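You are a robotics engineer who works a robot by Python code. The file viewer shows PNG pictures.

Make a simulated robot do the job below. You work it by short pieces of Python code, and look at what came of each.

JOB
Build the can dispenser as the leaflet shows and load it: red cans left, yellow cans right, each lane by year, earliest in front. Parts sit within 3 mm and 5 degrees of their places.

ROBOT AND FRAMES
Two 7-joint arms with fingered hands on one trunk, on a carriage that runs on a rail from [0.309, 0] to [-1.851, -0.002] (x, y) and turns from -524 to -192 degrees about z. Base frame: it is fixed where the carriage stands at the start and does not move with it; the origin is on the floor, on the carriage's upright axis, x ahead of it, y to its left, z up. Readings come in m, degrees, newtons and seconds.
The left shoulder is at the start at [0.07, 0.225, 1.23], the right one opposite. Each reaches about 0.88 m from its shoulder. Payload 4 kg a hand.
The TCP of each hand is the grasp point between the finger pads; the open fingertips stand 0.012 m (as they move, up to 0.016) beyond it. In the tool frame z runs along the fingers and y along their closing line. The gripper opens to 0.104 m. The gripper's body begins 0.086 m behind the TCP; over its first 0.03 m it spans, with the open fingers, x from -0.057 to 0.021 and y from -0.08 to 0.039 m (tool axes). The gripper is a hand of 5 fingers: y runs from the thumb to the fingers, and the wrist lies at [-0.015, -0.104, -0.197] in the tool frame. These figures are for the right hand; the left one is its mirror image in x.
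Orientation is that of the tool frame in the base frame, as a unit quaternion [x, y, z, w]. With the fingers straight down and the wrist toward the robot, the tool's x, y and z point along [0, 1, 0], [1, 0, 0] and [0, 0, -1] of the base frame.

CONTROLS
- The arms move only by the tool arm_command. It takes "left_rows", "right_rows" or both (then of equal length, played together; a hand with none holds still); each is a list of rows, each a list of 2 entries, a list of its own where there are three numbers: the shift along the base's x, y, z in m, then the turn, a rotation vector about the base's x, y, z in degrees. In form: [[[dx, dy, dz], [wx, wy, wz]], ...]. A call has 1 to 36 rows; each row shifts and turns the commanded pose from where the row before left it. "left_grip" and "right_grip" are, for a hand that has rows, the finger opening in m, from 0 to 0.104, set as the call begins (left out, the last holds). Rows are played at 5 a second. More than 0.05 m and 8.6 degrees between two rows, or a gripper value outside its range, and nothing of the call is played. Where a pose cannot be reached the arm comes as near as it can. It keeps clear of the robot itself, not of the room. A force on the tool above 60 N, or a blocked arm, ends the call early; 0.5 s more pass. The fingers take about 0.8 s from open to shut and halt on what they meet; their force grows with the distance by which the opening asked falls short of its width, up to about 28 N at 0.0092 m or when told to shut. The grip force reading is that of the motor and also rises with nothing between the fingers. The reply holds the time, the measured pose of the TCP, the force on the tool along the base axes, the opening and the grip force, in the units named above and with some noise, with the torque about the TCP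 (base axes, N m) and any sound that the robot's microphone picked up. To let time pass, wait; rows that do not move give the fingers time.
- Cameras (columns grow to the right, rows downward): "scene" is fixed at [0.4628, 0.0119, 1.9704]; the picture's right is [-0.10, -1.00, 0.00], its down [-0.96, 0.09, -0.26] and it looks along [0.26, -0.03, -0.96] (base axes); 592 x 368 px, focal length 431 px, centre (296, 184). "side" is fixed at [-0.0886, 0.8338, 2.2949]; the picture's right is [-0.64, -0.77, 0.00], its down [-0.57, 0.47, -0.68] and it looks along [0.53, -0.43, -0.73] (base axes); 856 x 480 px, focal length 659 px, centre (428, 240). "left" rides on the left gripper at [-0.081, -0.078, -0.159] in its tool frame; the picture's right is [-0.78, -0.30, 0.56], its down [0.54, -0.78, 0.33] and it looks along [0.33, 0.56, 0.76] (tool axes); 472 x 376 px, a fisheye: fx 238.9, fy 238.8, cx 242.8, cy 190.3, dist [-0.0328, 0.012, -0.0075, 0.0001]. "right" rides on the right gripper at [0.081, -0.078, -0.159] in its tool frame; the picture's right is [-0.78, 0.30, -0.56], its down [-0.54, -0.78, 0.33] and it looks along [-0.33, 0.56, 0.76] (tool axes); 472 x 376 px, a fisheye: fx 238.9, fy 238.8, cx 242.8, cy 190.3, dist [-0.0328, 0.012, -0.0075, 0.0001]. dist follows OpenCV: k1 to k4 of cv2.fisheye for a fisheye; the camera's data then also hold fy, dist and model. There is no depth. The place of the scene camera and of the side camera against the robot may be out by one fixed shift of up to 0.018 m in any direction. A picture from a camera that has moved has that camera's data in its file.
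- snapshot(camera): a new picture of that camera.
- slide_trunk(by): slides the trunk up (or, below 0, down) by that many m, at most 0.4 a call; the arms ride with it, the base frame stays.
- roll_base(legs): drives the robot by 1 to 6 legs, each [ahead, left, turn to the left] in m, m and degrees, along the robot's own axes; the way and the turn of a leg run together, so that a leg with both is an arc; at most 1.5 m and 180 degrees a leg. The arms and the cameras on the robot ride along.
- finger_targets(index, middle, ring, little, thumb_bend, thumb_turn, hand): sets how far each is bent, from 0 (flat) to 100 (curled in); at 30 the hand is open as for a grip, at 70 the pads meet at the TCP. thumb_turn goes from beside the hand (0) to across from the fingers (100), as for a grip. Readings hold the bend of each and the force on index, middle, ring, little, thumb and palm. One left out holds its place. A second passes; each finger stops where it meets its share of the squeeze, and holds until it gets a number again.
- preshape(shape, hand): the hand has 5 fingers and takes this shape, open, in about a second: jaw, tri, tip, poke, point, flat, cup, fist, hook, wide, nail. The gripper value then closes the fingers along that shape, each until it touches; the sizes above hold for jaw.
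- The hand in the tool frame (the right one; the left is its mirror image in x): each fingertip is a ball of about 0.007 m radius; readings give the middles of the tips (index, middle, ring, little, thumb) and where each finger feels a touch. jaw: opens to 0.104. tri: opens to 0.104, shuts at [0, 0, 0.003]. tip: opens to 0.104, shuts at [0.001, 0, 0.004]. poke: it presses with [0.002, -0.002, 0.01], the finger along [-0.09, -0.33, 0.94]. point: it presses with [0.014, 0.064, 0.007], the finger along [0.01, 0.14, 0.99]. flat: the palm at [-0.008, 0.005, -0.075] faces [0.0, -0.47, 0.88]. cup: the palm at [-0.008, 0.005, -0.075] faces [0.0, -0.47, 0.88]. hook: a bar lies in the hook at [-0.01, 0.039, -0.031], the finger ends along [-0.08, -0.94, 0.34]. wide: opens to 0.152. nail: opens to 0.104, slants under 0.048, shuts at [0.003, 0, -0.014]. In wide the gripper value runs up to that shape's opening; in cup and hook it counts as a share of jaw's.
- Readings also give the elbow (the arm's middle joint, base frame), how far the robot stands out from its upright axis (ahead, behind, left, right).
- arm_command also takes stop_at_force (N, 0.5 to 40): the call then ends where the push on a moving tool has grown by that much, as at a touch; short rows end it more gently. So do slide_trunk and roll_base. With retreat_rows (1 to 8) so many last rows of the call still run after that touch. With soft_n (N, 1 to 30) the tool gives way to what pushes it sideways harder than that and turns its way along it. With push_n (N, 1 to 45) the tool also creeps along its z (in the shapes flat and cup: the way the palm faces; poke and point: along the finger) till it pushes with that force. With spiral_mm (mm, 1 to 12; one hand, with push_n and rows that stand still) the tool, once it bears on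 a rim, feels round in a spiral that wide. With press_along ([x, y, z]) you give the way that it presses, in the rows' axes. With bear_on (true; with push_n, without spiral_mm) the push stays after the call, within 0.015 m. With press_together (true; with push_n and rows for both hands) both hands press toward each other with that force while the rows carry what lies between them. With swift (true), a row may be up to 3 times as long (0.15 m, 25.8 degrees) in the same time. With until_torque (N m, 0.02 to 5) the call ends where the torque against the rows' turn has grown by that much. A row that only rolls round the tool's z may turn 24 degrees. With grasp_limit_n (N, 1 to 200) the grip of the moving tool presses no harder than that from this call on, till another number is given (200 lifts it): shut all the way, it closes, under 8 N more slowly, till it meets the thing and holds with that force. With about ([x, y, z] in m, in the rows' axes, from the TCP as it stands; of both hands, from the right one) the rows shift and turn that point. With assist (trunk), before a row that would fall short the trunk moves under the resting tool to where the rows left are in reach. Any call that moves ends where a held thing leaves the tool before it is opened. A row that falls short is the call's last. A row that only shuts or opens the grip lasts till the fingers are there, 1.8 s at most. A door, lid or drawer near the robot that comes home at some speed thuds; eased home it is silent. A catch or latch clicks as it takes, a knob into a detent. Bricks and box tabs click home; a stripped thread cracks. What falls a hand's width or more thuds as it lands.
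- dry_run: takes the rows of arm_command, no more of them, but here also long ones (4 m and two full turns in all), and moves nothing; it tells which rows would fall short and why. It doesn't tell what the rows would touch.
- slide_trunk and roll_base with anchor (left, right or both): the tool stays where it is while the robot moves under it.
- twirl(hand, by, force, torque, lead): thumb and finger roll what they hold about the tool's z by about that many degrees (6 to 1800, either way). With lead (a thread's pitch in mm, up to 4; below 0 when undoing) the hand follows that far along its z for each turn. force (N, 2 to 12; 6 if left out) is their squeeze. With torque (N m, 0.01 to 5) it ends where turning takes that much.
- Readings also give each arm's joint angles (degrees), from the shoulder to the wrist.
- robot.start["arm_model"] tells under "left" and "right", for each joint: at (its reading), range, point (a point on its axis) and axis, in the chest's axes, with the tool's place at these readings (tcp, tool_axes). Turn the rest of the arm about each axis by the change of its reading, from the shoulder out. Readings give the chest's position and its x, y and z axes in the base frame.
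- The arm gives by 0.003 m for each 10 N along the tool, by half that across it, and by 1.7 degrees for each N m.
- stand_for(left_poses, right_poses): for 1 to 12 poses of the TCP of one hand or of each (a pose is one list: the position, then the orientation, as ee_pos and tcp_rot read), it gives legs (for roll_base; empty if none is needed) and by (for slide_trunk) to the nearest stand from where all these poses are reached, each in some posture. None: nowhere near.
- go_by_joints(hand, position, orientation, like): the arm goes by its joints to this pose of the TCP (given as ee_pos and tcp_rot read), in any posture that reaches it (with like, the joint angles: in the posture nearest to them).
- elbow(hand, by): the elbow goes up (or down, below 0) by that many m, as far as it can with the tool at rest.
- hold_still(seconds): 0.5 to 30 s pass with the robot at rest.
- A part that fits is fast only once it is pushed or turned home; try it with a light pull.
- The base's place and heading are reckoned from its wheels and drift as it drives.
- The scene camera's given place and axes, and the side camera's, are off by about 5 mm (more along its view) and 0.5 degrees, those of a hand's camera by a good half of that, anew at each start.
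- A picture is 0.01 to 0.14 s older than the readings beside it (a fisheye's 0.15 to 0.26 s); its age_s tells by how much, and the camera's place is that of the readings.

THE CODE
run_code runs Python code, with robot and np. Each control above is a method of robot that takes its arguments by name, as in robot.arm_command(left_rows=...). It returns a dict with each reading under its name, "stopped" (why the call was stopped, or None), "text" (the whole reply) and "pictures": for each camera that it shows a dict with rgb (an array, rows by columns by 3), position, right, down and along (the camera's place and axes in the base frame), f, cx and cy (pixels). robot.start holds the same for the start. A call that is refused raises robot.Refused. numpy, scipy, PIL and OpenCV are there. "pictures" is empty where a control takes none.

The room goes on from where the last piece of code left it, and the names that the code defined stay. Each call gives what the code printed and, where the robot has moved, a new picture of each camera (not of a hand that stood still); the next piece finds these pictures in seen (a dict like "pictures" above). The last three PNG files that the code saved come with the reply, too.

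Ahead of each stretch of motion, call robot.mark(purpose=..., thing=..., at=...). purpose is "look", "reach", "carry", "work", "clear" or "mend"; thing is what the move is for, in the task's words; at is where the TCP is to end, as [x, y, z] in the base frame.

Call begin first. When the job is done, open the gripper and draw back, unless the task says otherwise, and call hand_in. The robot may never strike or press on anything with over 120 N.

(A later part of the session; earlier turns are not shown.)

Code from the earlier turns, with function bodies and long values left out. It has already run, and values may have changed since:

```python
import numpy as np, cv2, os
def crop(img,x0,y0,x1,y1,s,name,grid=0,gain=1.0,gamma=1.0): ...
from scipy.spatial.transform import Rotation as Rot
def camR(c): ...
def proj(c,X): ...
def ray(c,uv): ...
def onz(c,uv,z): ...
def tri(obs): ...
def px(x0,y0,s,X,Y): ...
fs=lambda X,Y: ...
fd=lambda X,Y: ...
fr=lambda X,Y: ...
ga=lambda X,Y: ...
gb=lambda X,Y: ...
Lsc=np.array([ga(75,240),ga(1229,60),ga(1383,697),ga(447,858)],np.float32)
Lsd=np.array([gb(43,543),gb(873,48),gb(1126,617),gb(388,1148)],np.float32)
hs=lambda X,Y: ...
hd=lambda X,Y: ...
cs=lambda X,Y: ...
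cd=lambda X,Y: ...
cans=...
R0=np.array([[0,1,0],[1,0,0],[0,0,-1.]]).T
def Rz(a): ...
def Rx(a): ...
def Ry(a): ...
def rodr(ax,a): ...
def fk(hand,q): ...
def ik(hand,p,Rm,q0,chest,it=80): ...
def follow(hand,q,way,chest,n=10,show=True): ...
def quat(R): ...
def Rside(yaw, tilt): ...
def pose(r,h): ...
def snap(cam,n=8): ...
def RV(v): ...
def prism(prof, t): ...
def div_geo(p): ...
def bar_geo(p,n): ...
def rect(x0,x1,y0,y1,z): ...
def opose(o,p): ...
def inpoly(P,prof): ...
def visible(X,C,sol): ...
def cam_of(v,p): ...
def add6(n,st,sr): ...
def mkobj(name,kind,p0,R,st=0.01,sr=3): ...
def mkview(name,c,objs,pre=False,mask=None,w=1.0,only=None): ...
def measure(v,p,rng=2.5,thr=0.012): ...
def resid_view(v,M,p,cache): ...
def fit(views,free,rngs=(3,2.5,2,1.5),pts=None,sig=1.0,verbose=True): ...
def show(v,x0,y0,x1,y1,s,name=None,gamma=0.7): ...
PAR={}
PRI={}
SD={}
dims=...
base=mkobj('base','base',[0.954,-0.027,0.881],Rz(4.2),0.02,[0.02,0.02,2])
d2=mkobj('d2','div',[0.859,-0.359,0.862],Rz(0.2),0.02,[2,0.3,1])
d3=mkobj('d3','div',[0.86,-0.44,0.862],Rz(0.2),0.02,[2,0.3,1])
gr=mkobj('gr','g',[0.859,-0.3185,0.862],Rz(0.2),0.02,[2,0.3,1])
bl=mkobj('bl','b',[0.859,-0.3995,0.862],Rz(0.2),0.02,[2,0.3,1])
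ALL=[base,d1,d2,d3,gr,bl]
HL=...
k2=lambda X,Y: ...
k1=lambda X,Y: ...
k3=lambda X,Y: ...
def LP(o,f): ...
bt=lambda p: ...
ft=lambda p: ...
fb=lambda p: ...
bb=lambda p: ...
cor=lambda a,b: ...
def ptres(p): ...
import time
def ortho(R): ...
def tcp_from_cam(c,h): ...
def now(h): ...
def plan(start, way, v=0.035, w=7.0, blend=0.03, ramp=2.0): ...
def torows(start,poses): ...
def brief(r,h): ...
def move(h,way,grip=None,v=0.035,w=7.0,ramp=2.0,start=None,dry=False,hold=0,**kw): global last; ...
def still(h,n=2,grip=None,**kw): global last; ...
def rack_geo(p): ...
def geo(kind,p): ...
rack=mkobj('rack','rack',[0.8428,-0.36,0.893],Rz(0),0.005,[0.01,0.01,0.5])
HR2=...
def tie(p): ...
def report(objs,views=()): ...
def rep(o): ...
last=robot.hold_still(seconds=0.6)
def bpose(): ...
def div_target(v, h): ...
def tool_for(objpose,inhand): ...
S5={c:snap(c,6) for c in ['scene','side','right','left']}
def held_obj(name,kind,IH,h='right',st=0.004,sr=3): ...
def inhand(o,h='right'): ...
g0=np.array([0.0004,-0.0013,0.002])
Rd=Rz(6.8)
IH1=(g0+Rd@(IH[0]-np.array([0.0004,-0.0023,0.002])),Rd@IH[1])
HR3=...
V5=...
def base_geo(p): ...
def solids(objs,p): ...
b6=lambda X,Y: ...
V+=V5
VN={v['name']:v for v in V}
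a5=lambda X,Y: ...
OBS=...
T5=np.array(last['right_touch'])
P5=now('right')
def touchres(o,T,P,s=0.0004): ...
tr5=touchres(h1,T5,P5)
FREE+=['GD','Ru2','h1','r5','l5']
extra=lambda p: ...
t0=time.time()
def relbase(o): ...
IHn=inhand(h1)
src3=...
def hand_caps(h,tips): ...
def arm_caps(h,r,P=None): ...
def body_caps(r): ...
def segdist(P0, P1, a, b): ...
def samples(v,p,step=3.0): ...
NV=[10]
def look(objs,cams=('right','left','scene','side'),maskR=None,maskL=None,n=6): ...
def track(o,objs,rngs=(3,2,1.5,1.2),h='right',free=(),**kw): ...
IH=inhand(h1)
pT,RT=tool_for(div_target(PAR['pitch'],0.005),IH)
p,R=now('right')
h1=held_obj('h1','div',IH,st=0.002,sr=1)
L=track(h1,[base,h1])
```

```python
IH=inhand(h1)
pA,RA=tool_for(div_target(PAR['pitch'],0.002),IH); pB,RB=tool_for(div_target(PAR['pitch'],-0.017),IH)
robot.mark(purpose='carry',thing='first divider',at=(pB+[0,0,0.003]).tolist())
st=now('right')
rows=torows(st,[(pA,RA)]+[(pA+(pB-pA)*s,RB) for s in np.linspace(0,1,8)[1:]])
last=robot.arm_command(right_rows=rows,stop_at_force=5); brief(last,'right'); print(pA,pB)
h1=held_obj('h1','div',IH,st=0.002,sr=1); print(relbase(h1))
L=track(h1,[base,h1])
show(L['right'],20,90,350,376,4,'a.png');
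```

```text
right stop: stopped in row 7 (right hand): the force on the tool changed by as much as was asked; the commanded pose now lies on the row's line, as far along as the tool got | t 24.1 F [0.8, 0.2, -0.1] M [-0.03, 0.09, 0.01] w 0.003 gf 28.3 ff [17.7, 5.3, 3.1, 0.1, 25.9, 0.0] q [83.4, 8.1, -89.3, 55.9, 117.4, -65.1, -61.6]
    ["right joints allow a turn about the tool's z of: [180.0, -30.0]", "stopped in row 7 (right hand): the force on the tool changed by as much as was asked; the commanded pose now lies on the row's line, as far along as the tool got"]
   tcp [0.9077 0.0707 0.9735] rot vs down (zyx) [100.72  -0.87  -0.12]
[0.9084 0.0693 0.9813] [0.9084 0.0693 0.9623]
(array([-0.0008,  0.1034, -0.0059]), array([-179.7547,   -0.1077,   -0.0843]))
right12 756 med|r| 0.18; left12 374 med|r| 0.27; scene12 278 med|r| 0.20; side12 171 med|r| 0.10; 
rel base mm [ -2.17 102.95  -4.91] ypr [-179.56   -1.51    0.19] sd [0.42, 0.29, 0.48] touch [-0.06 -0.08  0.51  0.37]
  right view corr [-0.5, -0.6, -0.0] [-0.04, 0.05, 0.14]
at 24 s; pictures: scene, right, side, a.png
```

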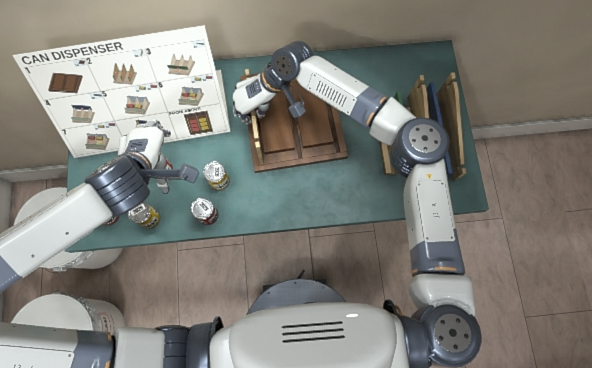

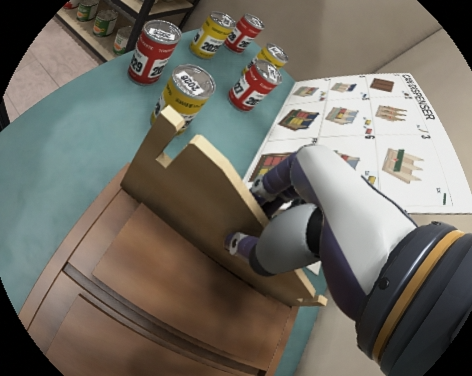

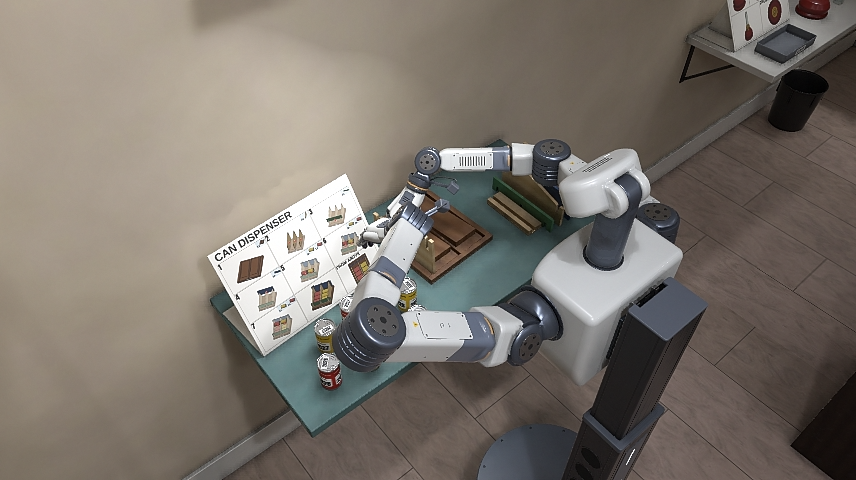

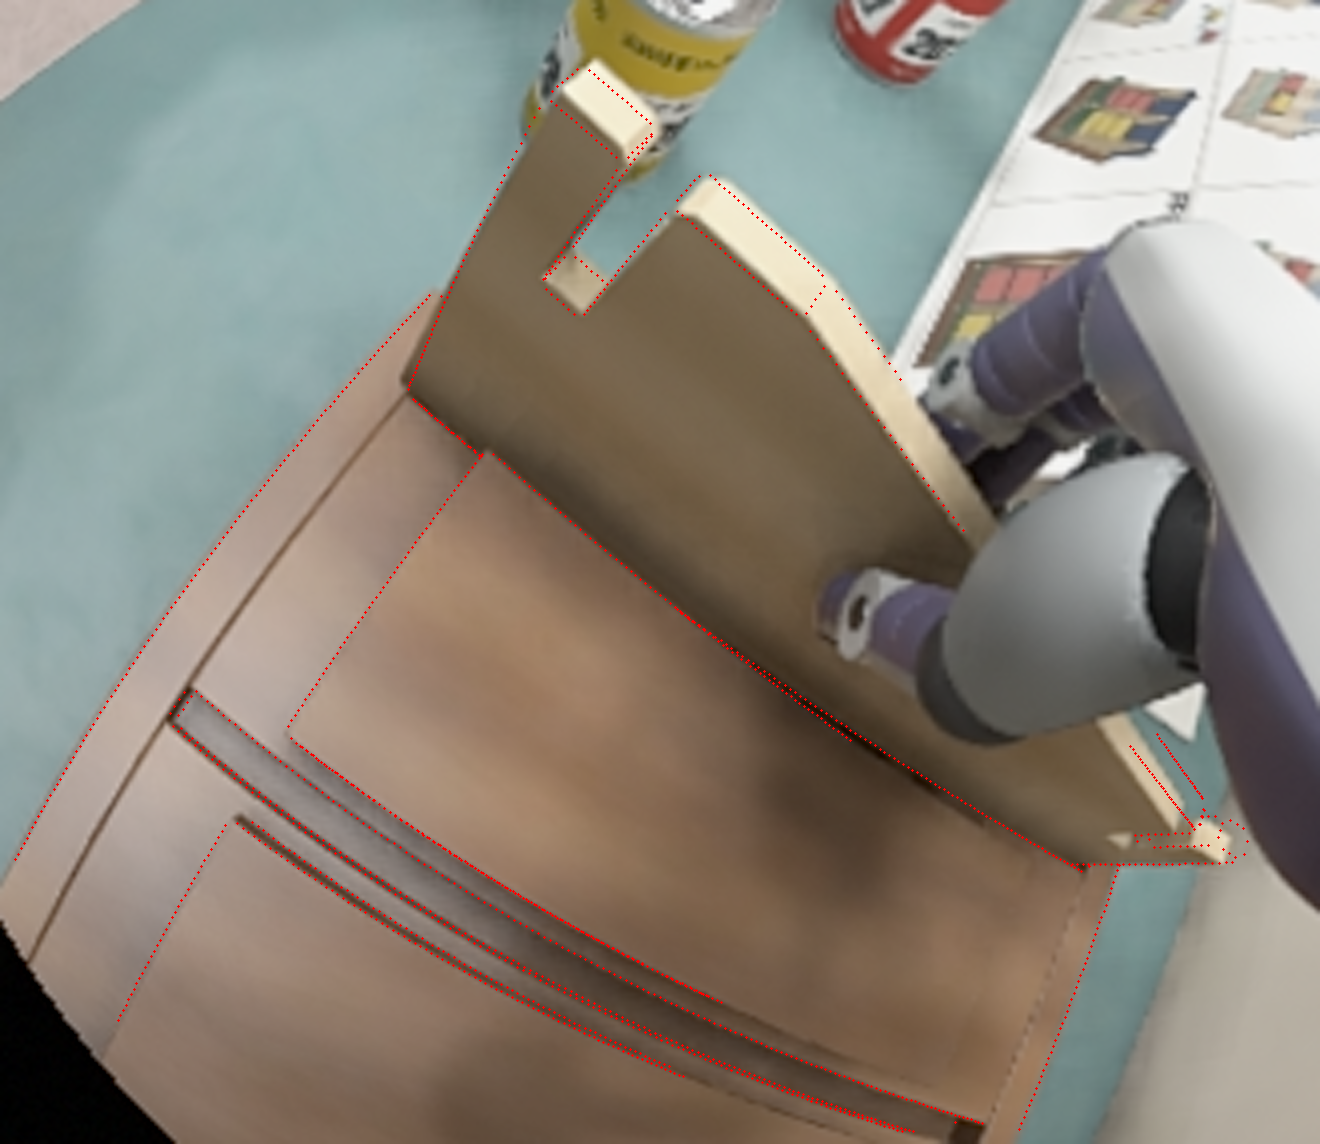

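```python
t_,R_=div_target(PAR['pitch'],-0.0065); tb,Rb=bpose()
h1=mkobj('h1','div',t_+Rb@[-0.004,0,0],R_@Ry(-3),0.003,2)
L=track(h1,[base,h1],rngs=(4,3,2,1.5,1.2))
def corners(o,Lk='DL'):
    tb,Rb=bpose(); t,R=opose(o,PAR)
    for s in (1,-1): print('  corner',s,((Rb.T@(t+R@[s*PAR[Lk]/2,0,0]-tb))*1e3).round(1))
corners(h1); print('groove half length',PAR['GL']/2)
show(L['right'],20,90,350,376,4,'a.png'); show(L['left'],270,0,472,210,6,'b.png');
```

```text
right13 794 med|r| 0.14; left13 388 med|r| 0.29; scene13 276 med|r| 0.19; side13 170 med|r| 0.10; 
rel base mm [ -5.63 102.3   -7.4 ] ypr [-179.87   -3.65    0.6 ] sd [0.27, 0.4, 0.4] touch [-0.11 -0.06  0.58  0.39]
  right view corr [-0.5, -0.6, 0.0] [-0.03, 0.07, 0.15]
  corner 1 [-129.8  102.     0.5]
  corner -1 [118.5 102.6 -15.3]
groove half length 0.12538036506839634
at 24 s; pictures: a.png, b.png
```

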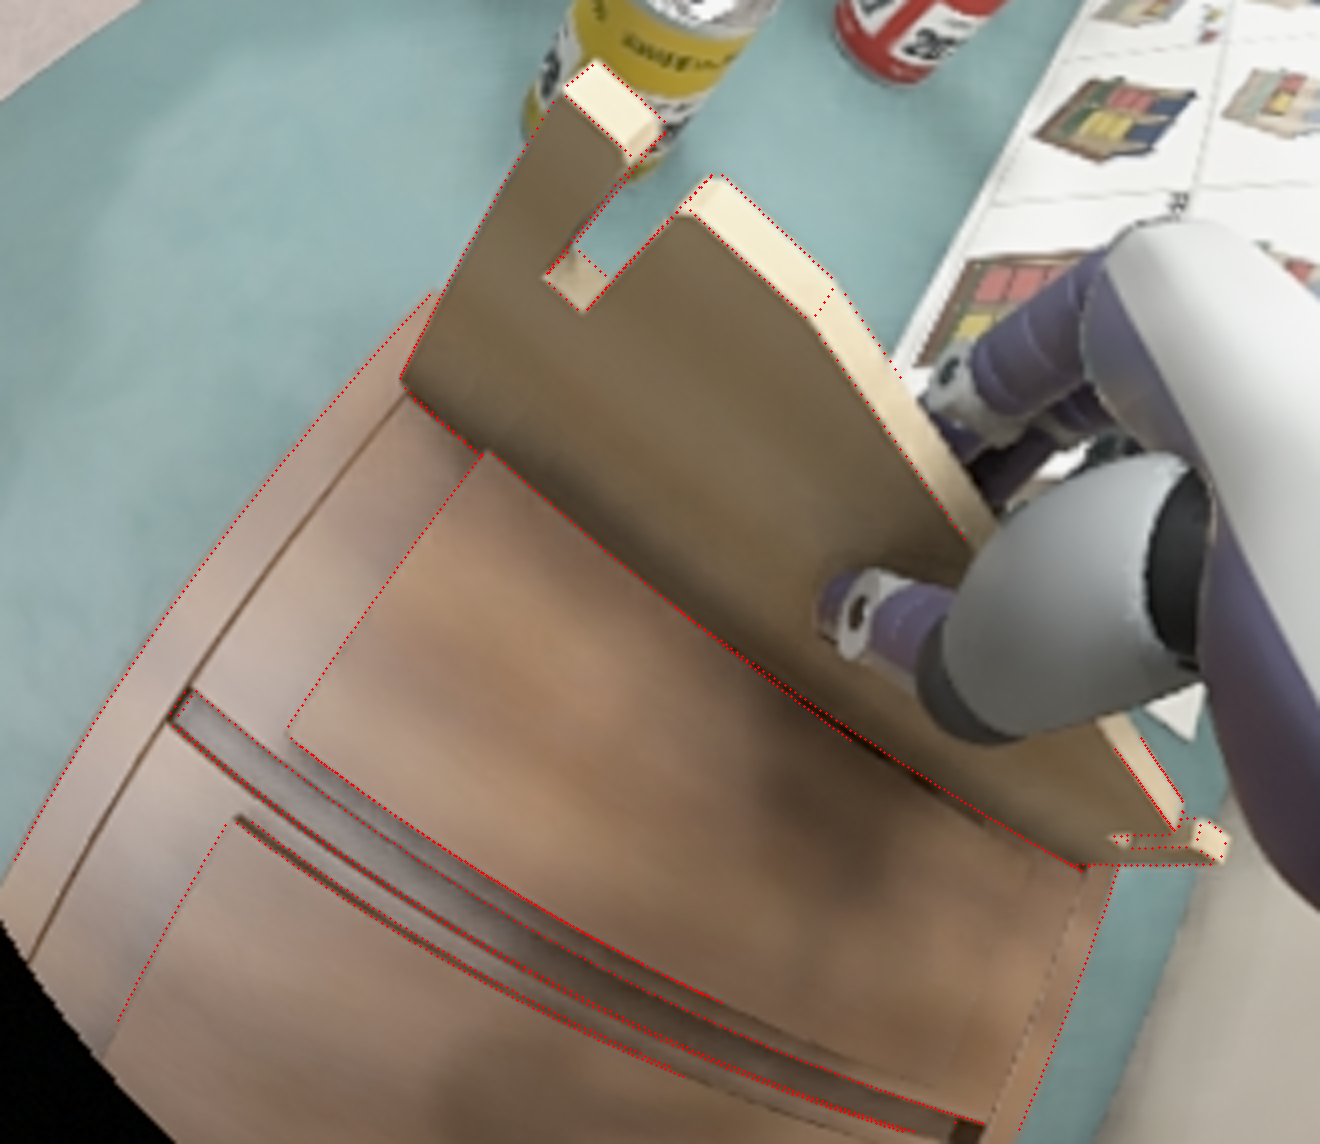

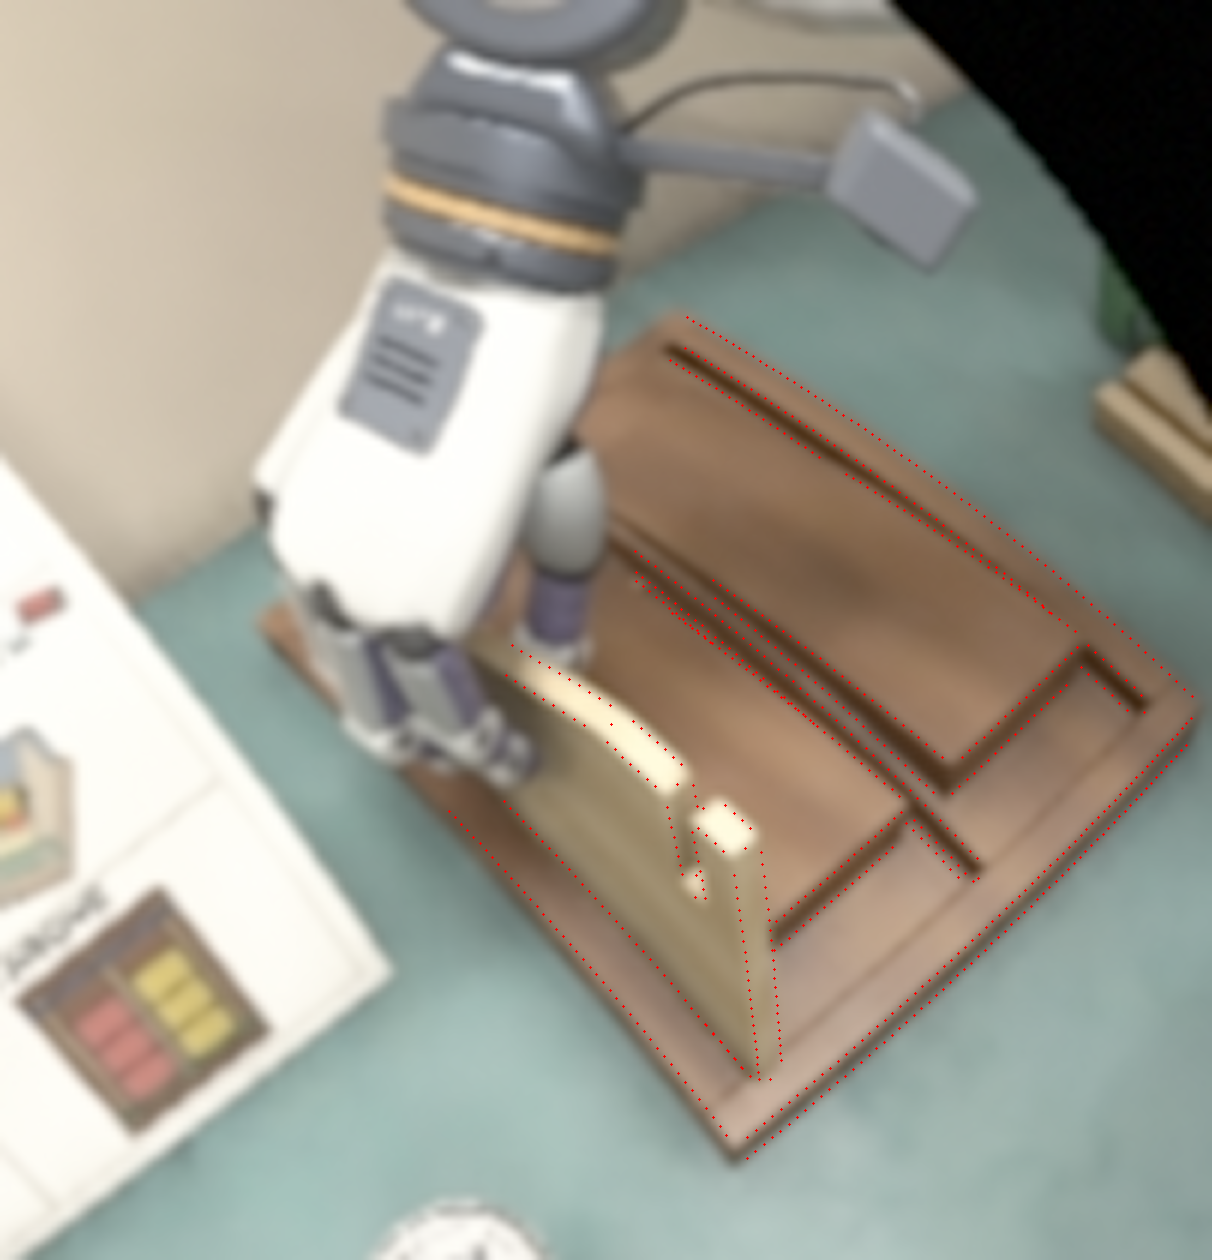

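```python
IH=inhand(h1); tb,Rb=bpose(); t,R=opose(h1,PAR)
def about_low(u,h,pitch,v):
    R=Rb@Rz(180)@Ry(pitch); c=tb+Rb@[u,v,h]; return c+R@[PAR['DL']/2,0,0],R
v_=0.1021
seq=[about_low(0.1212,-0.0145,-3.65,v_),about_low(0.1240,-0.0145,-3.6,v_),about_low(0.1241,-0.0147,-3.0,v_),about_low(0.1242,-0.015,-2.0,v_),about_low(0.1243,-0.015,-1.0,v_),about_low(0.1244,-0.015,0,v_),about_low(0.1244,-0.017,0,v_),about_low(0.1244,-0.019,0,v_)]
poses=[tool_for(s,IH) for s in seq]; st=now('right'); rows=torows(st,poses); print(np.array(rows).reshape(-1,6))
robot.mark(purpose='work',thing='first divider',at=poses[-3][0].tolist())
last=robot.arm_command(right_rows=rows,stop_at_force=8); brief(last,'right')
h1=held_obj('h1','div',IH,st=0.002,sr=1.5); print(relbase(h1))
L=track(h1,[base,h1],rngs=(4,3,2,1.5,1.2)); corners(h1)
show(L['right'],20,90,350,376,4,'a.png');
```

```text
[[ 0.0027 -0.0008  0.0008  0.597   0.037  -0.168 ]
 [ 0.0027  0.0002 -0.0001  0.003  -0.05    0.    ]
 [-0.0008 -0.0001 -0.0017  0.04   -0.599   0.    ]
 [-0.0014 -0.0001 -0.0028  0.066  -0.998   0.    ]
 [-0.0014 -0.0001 -0.0025  0.066  -0.998   0.    ]
 [-0.0013 -0.0001 -0.0025  0.066  -0.998   0.    ]
 [-0.     -0.     -0.002   0.      0.      0.    ]
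 [-0.     -0.     -0.002   0.      0.      0.    ]]
right stop: stopped in row 8 (right hand): the force on the tool changed by as much as was asked; the commanded pose now lies on the row's line, as far along as the tool got | t 26.6 F [0.7, 0.4, 0.8] M [-0.02, 0.1, -0.01] w 0.0025 gf 28.3 ff [16.9, 4.7, 4.6, 0.0, 26.0, 0.0] q [82.6, 10.4, -89.5, 60.7, 114.3, -60.5, -60.7]
    ["right joints allow a turn about the tool's z of: [40.0, -40.0]", "stopped in row 8 (right hand): the force on the tool changed by as much as was asked; the commanded pose now lies on the row's line, as far along as the tool got"]
   tcp [0.9079 0.0686 0.9641] rot vs down (zyx) [100.52  -0.88  -3.92]
(array([-0.0002,  0.1008, -0.0156]), array([179.8796,   0.1124,   0.1374]))
right14 799 med|r| 0.20; left14 359 med|r| 0.29; scene14 244 med|r| 0.15; side14 164 med|r| 0.11; 
rel base mm [ -0.08 100.6  -14.01] ypr [179.96   0.02   0.2 ] sd [0.34, 0.71, 0.42] touch [-0.62 -0.41 -0.71 -0.06]
  right view corr [-0.4, 0.4, 0.4] [0.06, 0.12, 0.13]
  corner 1 [-124.5  100.7  -14.1]
  corner -1 [124.3 100.5 -14. ]
at 27 s; pictures: scene, right, side, a.png
```

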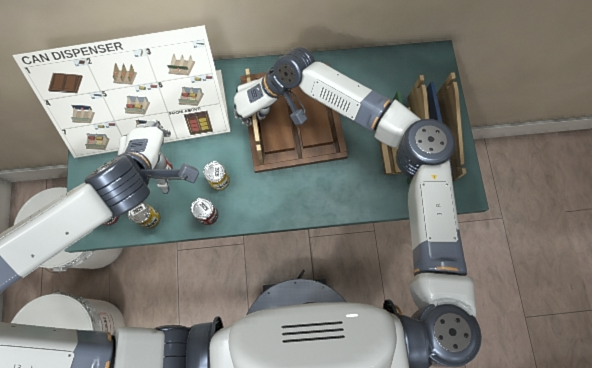

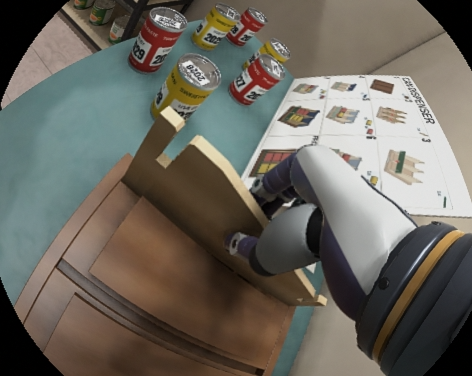

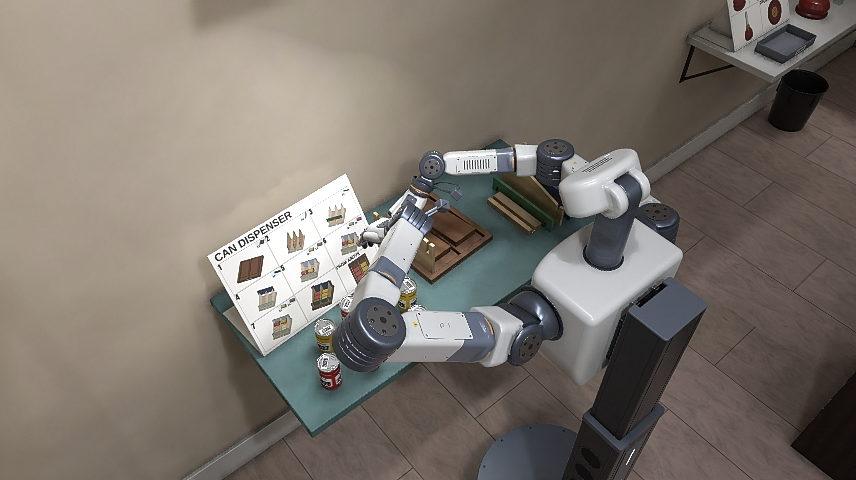

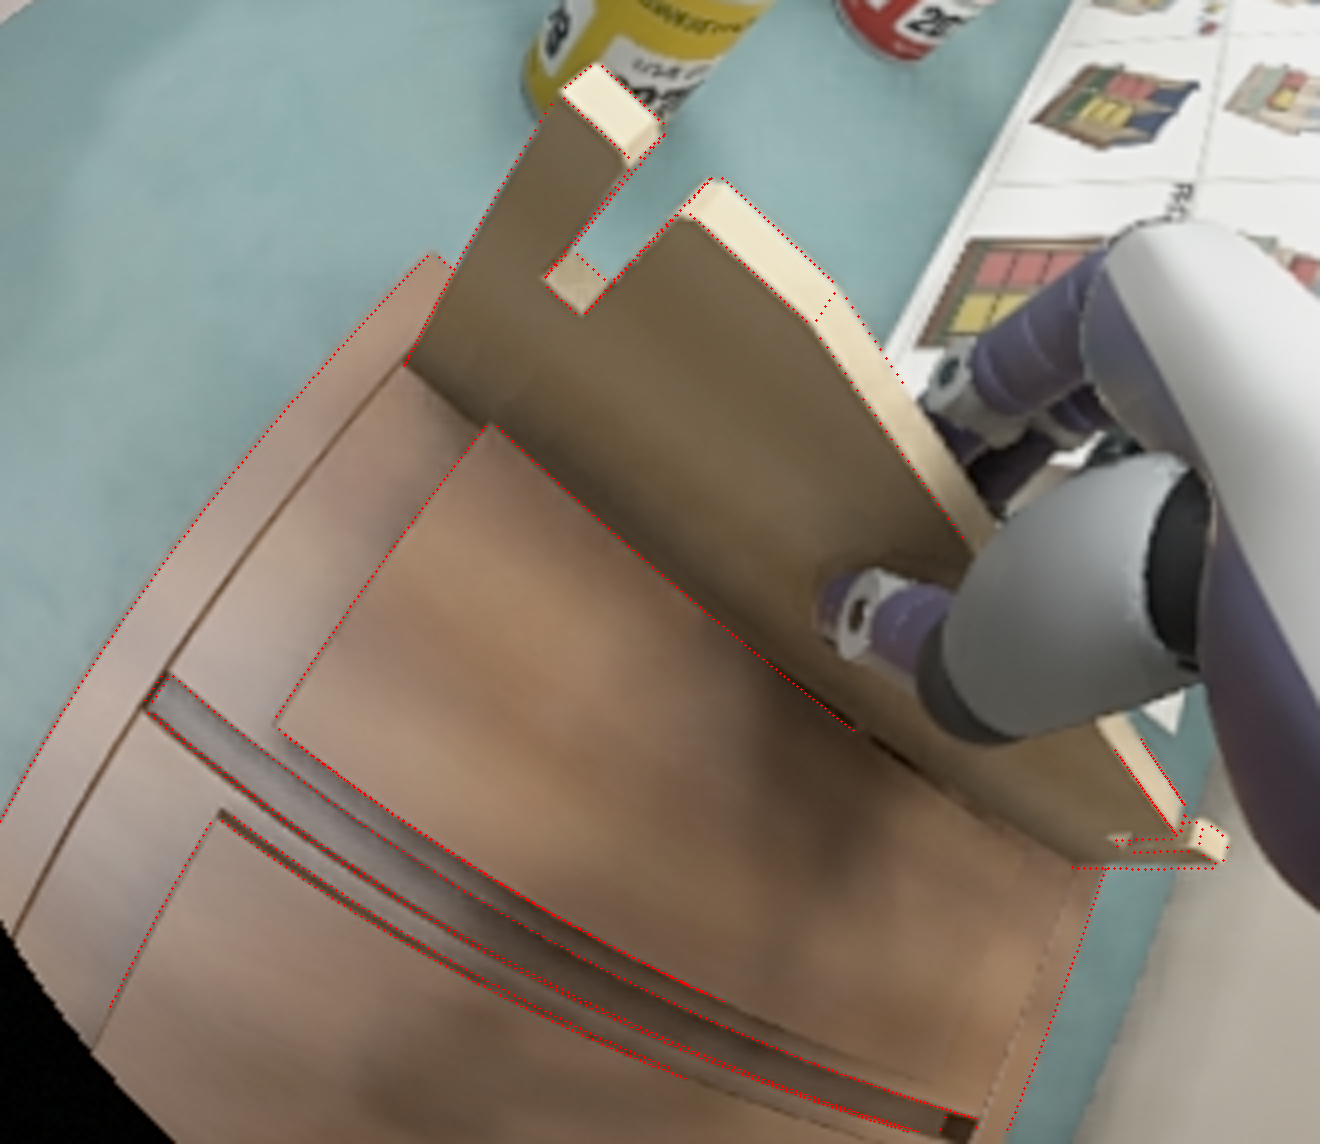

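```python
src4=r'''
def sd_prism(X,t,R,prof,T):
    x=(X-t)@R; P=x[:,[0,2]]; a=prof; b=np.roll(prof,-1,0); e=b-a
    s=np.clip(((P[:,None]-a)*e).sum(2)/((e*e).sum(1)+1e-12),0,1); d=np.linalg.norm(P[:,None]-a-s[...,None]*e,axis=2).min(1)
    d=np.where(inpoly(P,prof),-d,d); dy=np.abs(x[:,1])-T/2
    return np.hypot(np.maximum(d,0),np.maximum(dy,0))+np.minimum(np.maximum(d,dy),0)
def sd_cyl(X,c,ax,r,hl):
    x=X-c; a=x@ax; d=np.linalg.norm(x-a[:,None]*ax,axis=1)-r; dy=np.abs(a)-hl
    return np.hypot(np.maximum(d,0),np.maximum(dy,0))+np.minimum(np.maximum(d,dy),0)
TIPS={0.0:[[0.006,0.007,0.004],[-0.011,0.007,0.004],[-0.027,0.008,0],[-0.042,0.01,-0.012],[0,-0.008,0.003]],0.104:[[0.006,0.059,0.003],[-0.011,0.059,0.004],[-0.028,0.06,0],[-0.043,0.057,-0.019],[0,-0.06,0.002]]}
def tips_at(h,w):
    a=np.array(TIPS[0.0]); b=np.array(TIPS[0.104]); t=a+(b-a)*w/0.104
    return t*([1,1,1] if h=='right' else [-1,1,1])
CAPN=['palm']*3+['wrist','camera','stalk']+[n+s for n in('index','middle','ring','little') for s in('1','2')]+['thumb1','thumb2']
def hand_pts(h,w):
    X=[];r=[];nm=[]
    for (a,b,rr),n in zip(hand_caps(h,tips_at(h,w)),CAPN):
        for s in np.linspace(0,1,7): X.append(a+(b-a)*s); r.append(rr if not n.endswith('2') else rr+(0.007-rr)*s); nm.append(n)
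    return np.array(X),np.array(r),nm
def obj_pts(o,IH):
    E=geo(o['kind'],PAR)[0]; X=np.concatenate([a+(b-a)*np.linspace(0,1,max(2,int(np.linalg.norm(b-a)/0.01)))[:,None] for a,b in E])
    return X@IH[1].T+IH[0]
CYL={}; OBST={}
def clearance(h,poses,w,objs,held=None,skip=(),top=4):
    X,r,nm=hand_pts(h,w)
    if held is not None: X=np.r_[X,held]; r=np.r_[r,np.zeros(len(held))]; nm=nm+['held']*len(held)
    res=[]
    W=np.concatenate([X@R.T+p for p,R in poses]); rr=np.tile(r,len(poses))
    def add(n,d):
        d=d-rr; i=d.argmin(); res.append((float(round(d[i]*1e3,1)),n,nm[i%len(X)],int(i//len(X))))
    for o in objs: add(o['name'],np.min([sd_prism(W,*s) for s in solids([o],PAR)],0))
    for n,c in CYL.items():
        if n not in skip: add(n,sd_cyl(W,*c))
    for n,s in OBST.items(): add(n,sd_prism(W,*s))
    return sorted(res)[:top]
'''
exec(src4)
def cc(v): return cam_of(v,PAR)
csc,csd=cc(VN['sc0']),cc(VN['sd1'])
L3=np.array([tri([(csc,a),(csd,b)])[0] for a,b in zip(Lsc,Lsd)]); print(L3)
CP={k:tri([(csc,a),(csd,b)]) for k,(a,b) in cans.items()}
for k in CP: print(k,CP[k])
TZ=bpose()[0][2]-0.02
for k in CP: CYL[k]=(np.r_[CP[k][0][:2],(TZ+CP[k][0][2])/2],np.array([0,0,1.]),0.028,(CP[k][0][2]-TZ)/2)
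ly=L3[3]-L3[2]; ly[2]=0; ly/=np.linalg.norm(ly); Rl=np.stack([np.cross(ly,[0,0,1]),ly,[0,0,1]],1); lm=(L3[2]+L3[3])/2; top_=Rl.T@((L3[0]+L3[1])/2-lm)
OBST['leaflet']=(lm,Rl,np.array([(0,0),(top_[0],0),(top_[0],top_[2])]),np.linalg.norm(L3[3]-L3[2]))
OBST['table']=(np.array([0.89,0.03,TZ]),np.eye(3),np.array([(-0.255,-0.04),(0.26,-0.04),(0.26,0),(-0.255,0)]),1.1)
OBST['wall']=(np.array([1.16,0,0]),np.eye(3),np.array([(0,0),(0.2,0),(0.2,2),(0,2)]),3)
p1=mkobj('p1','div',*div_target(PAR['pitch'],-0.0142),0.001,[1,0.2,0.3])
Rp2=Rz(-86)@R0; t2,_=opose(d2,PAR); G2=np.array([t2[0]+0.020,t2[1]+0.001,0.964])
p,R=now('right')
way=[(p+[0,0,0.06],R),(p+[-0.005,-0.03,0.10],Rz(80)@R0),(np.array([0.87,-0.17,1.08]),Rz(0)@R0),(G2+[0,0.0,0.085],Rp2),(G2,Rp2)]
pl=plan((p,R),way,0.03,8.3); print(len(pl))
print(clearance('right',pl,0.027,[p1,base,d2,d3,bl,gr],top=7))
crop(L['right']['c'],120,0,300,125,8,'a.png'); crop(S5['right'],90,0,270,125,8,'b.png');
```

```text
[[1.027  0.5688 1.143 ]
 [1.063  0.1514 1.1412]
 [0.9127 0.1402 0.8828]
 [0.8758 0.5567 0.8844]]
R27 (array([0.822 , 0.3247, 0.963 ]), [[0.1, 0.1], [-0.1, -0.1]])
Y27 (array([0.8019, 0.4144, 0.9614]), [[0.1, 0.1], [-0.1, -0.1]])
R28 (array([0.7121, 0.465 , 0.9621]), [[0.0, 0.0], [-0.0, -0.0]])
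Y29 (array([0.6941, 0.3605, 0.9627]), [[0.0, 0.1], [-0.1, -0.0]])
Y28 (array([0.7767, 0.1775, 0.9624]), [[0.0, 0.0], [-0.0, -0.0]])
R29 (array([0.6893, 0.211 , 0.9602]), [[-0.0, -0.1], [0.1, 0.0]])
30
[(1.7, 'bl', 'middle2', 29), (7.7, 'd2', 'index2', 29), (8.4, 'p1', 'index2', 1), (20.4, 'd3', 'ring1', 29), (26.6, 'gr', 'thumb2', 29), (39.0, 'leaflet', 'little1', 0), (47.7, 'base', 'thumb2', 0)]
at 27 s; pictures: a.png, b.png
```

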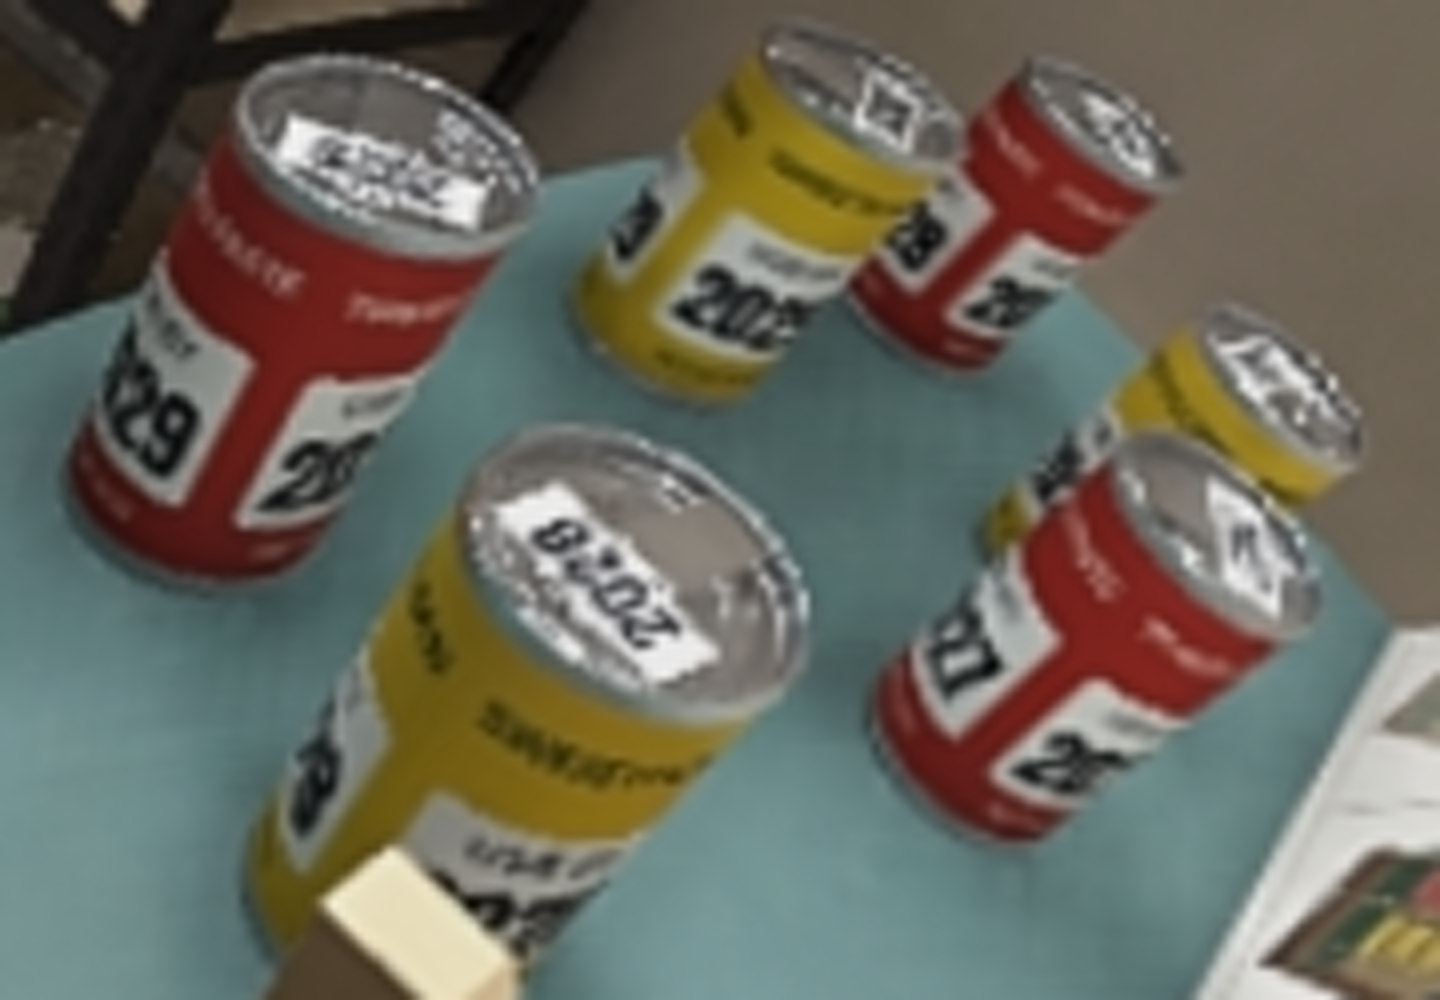

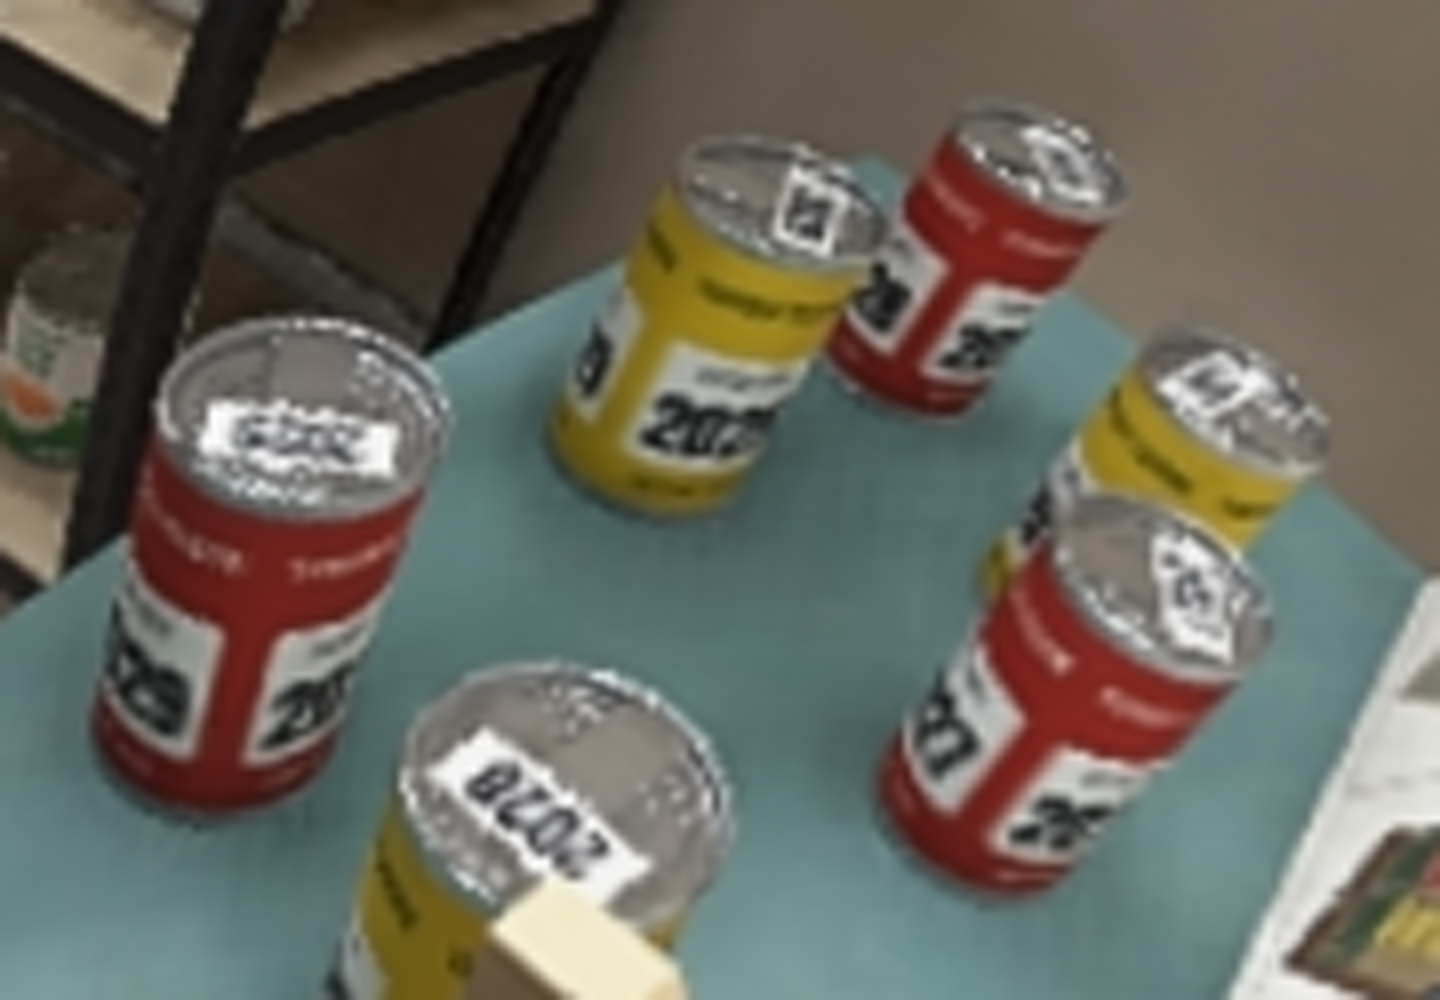

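```python
G2=np.array([t2[0]+0.020,t2[1]+0.002,0.966])
p,R=now('right')
way=[(p+[0,0,0.06],R),(p+[-0.005,-0.03,0.10],Rz(80)@R0),(np.array([0.87,-0.17,1.08]),Rz(0)@R0),(G2+[0,0.0,0.075],Rp2)]
pl=plan((p,R),way,0.03,8.0); print(len(pl))
robot.mark(purpose='clear',thing='first divider',at=(p+[0,0,0.06]).tolist())
still('right',2,grip=0.026)
print(last['right_fingertips'])
robot.mark(purpose='reach',thing='second divider',at=G2.tolist())
move('right',way,v=0.03,w=8.0,hold=1)
L=look([base,p1,d2,d3,gr,bl,rack],maskR=HR2)
fit(list(L.values()),['p1',L['right']['name'],L['left']['name']],rngs=(3,2,1.5)); print(relbase(p1)); n=L['right']['name']; print([PAR[n+'.'+k]*1e3 for k in 'xyz'])
show(L['right'],60,40,350,376,4,'a.png');
```

```text
28
right stop: None | t 28.0 F [-1.1, 0.4, 0.3] M [0.01, 0.02, 0.01] w 0.0268 gf 0.0 ff [0.1, 0.1, 0.0, 0.0, 0.0, 0.1] q [82.5, 10.6, -89.6, 60.9, 114.2, -60.4, -60.8]
    ["right joints allow a turn about the tool's z of: [40.0, -40.0]"]
   tcp [0.9059 0.0694 0.9634] rot vs down (zyx) [100.49  -0.99  -3.82]
[[0.0062, 0.0203, 0.0028], [-0.0111, 0.0207, 0.0043], [-0.0285, 0.0204, 0.0003], [-0.0421, 0.0219, -0.0114], [-0.0008, -0.0213, 0.0025]]
right stop: None | t 34.1 F [0.5, 0.3, -0.2] M [0.0, 0.02, 0.02] w 0.0268 gf 0.0 ff [0.0, 0.0, 0.0, 0.0, 0.1, 0.1] q [110.2, 47.2, -116.9, 97.4, 74.9, -101.9, 131.7]
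    ["right joints allow a turn about the tool's z of: [60.0, -270.0]"]
   tcp [ 0.8599 -0.3568  1.0414] rot vs down (zyx) [-86.06   0.12  -0.23]
right15 548 med|r| 0.15; left15 517 med|r| 0.34; scene15 735 med|r| 0.18; side15 387 med|r| 0.09; 
(array([-0.    ,  0.1023, -0.0143]), array([179.9967,   0.0393,  -0.3805]))
[np.float64(1.4570152335844584), np.float64(1.1545187804886243), np.float64(-0.5793176475698499)]
at 34 s; pictures: scene, right, side, a.png
```

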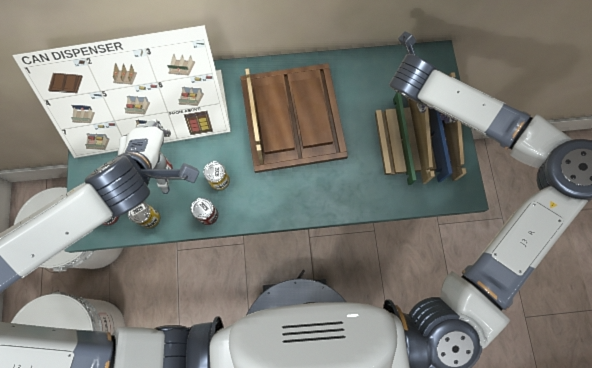

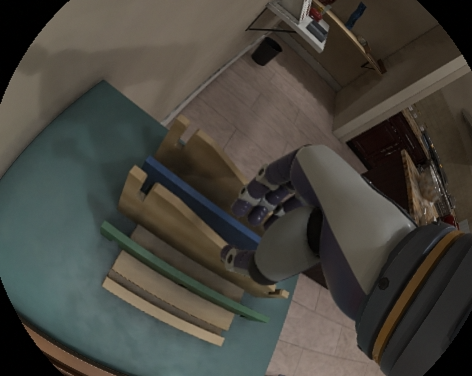

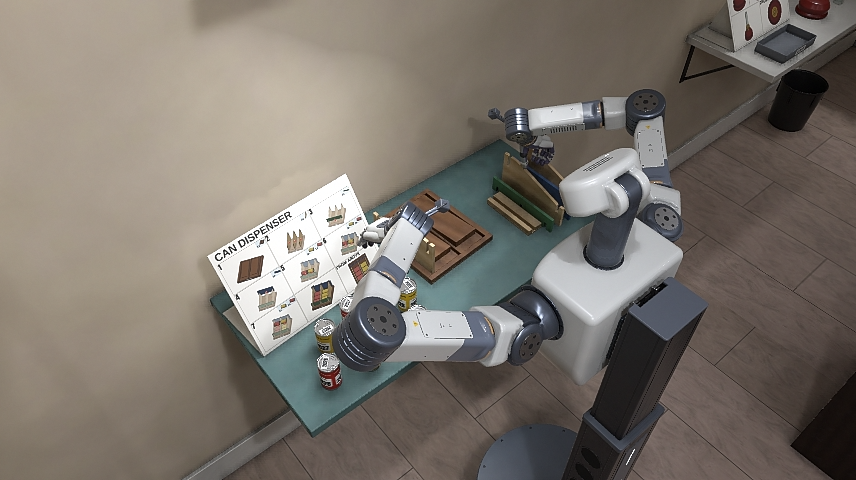

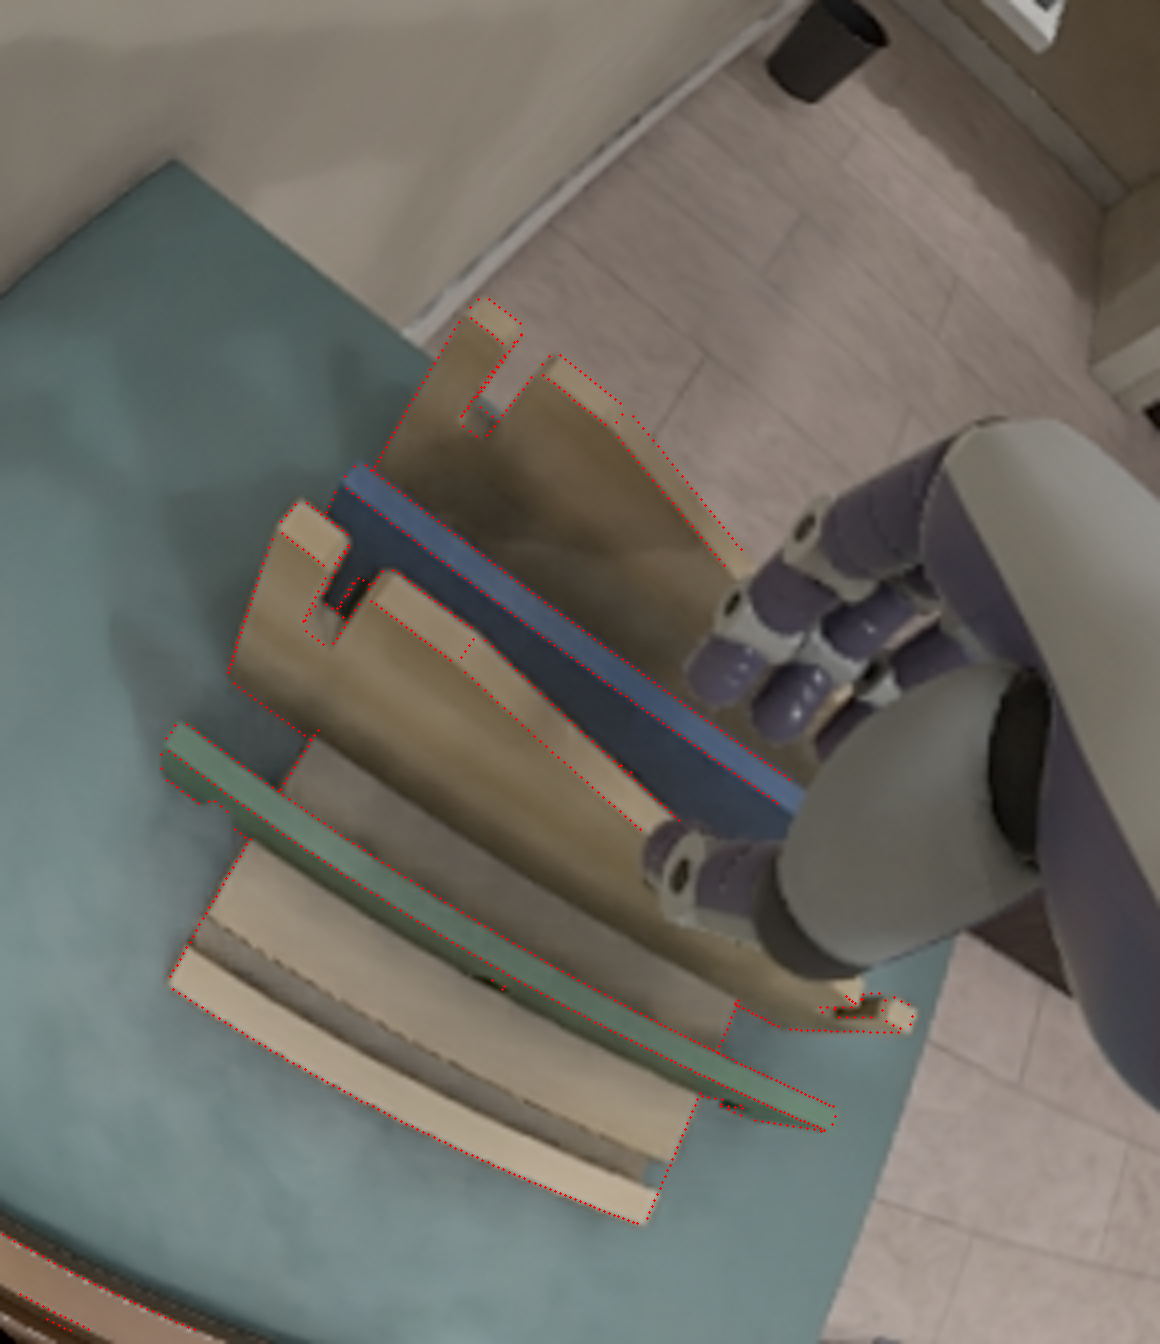

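```python
G2c=np.array([0.8595,-0.3585,0.9655])
robot.mark(purpose='reach',thing='second divider',at=G2c.tolist())
move('right',[(G2c,Rp2)],v=0.025,ramp=1.5)
still('right',11,grip=0.0)
print(last['right_fingertips'],last.get('right_touch'))
```

```text
right stop: None | t 35.6 F [-2.3, 0.7, 11.5] M [-0.45, 0.11, -0.05] w 0.0272 gf 0.1 ff [0.0, 11.5, 0.0, 0.0, 0.0, 0.0] q [103.7, 45.9, -120.1, 96.8, 70.5, -96.0, 136.5]
    ["right joints allow a turn about the tool's z of: [60.0, -280.0]"]
   tcp [ 0.8599 -0.3581  0.9721] rot vs down (zyx) [-85.92  -0.86   0.27]
right stop: None | t 39.0 F [0.2, -1.3, 11.0] M [-0.32, 0.14, 0.12] w 0.0031 gf 28.0 ff [14.2, 19.1, 4.6, 0.2, 25.7, 0.1] q [103.7, 45.9, -120.1, 96.7, 70.5, -95.8, 136.2]
    ["right joints allow a turn about the tool's z of: [60.0, -280.0]"]
   tcp [ 0.8601 -0.3586  0.9717] rot vs down (zyx) [-85.71  -0.8    0.18]
[[0.0069, 0.0085, 0.004], [-0.011, 0.0072, 0.0021], [-0.0276, 0.005, 0.0], [-0.0426, 0.0047, -0.0124], [0.0002, -0.0118, 0.0014]] [[0.0063, 0.0034, 0.004], [-0.0106, 0.023, 0.0011], [-0.0286, 0.0009, -0.0004], None, [0.0013, -0.0059, 0.0019]]
at 39 s; pictures: scene, right, side
```

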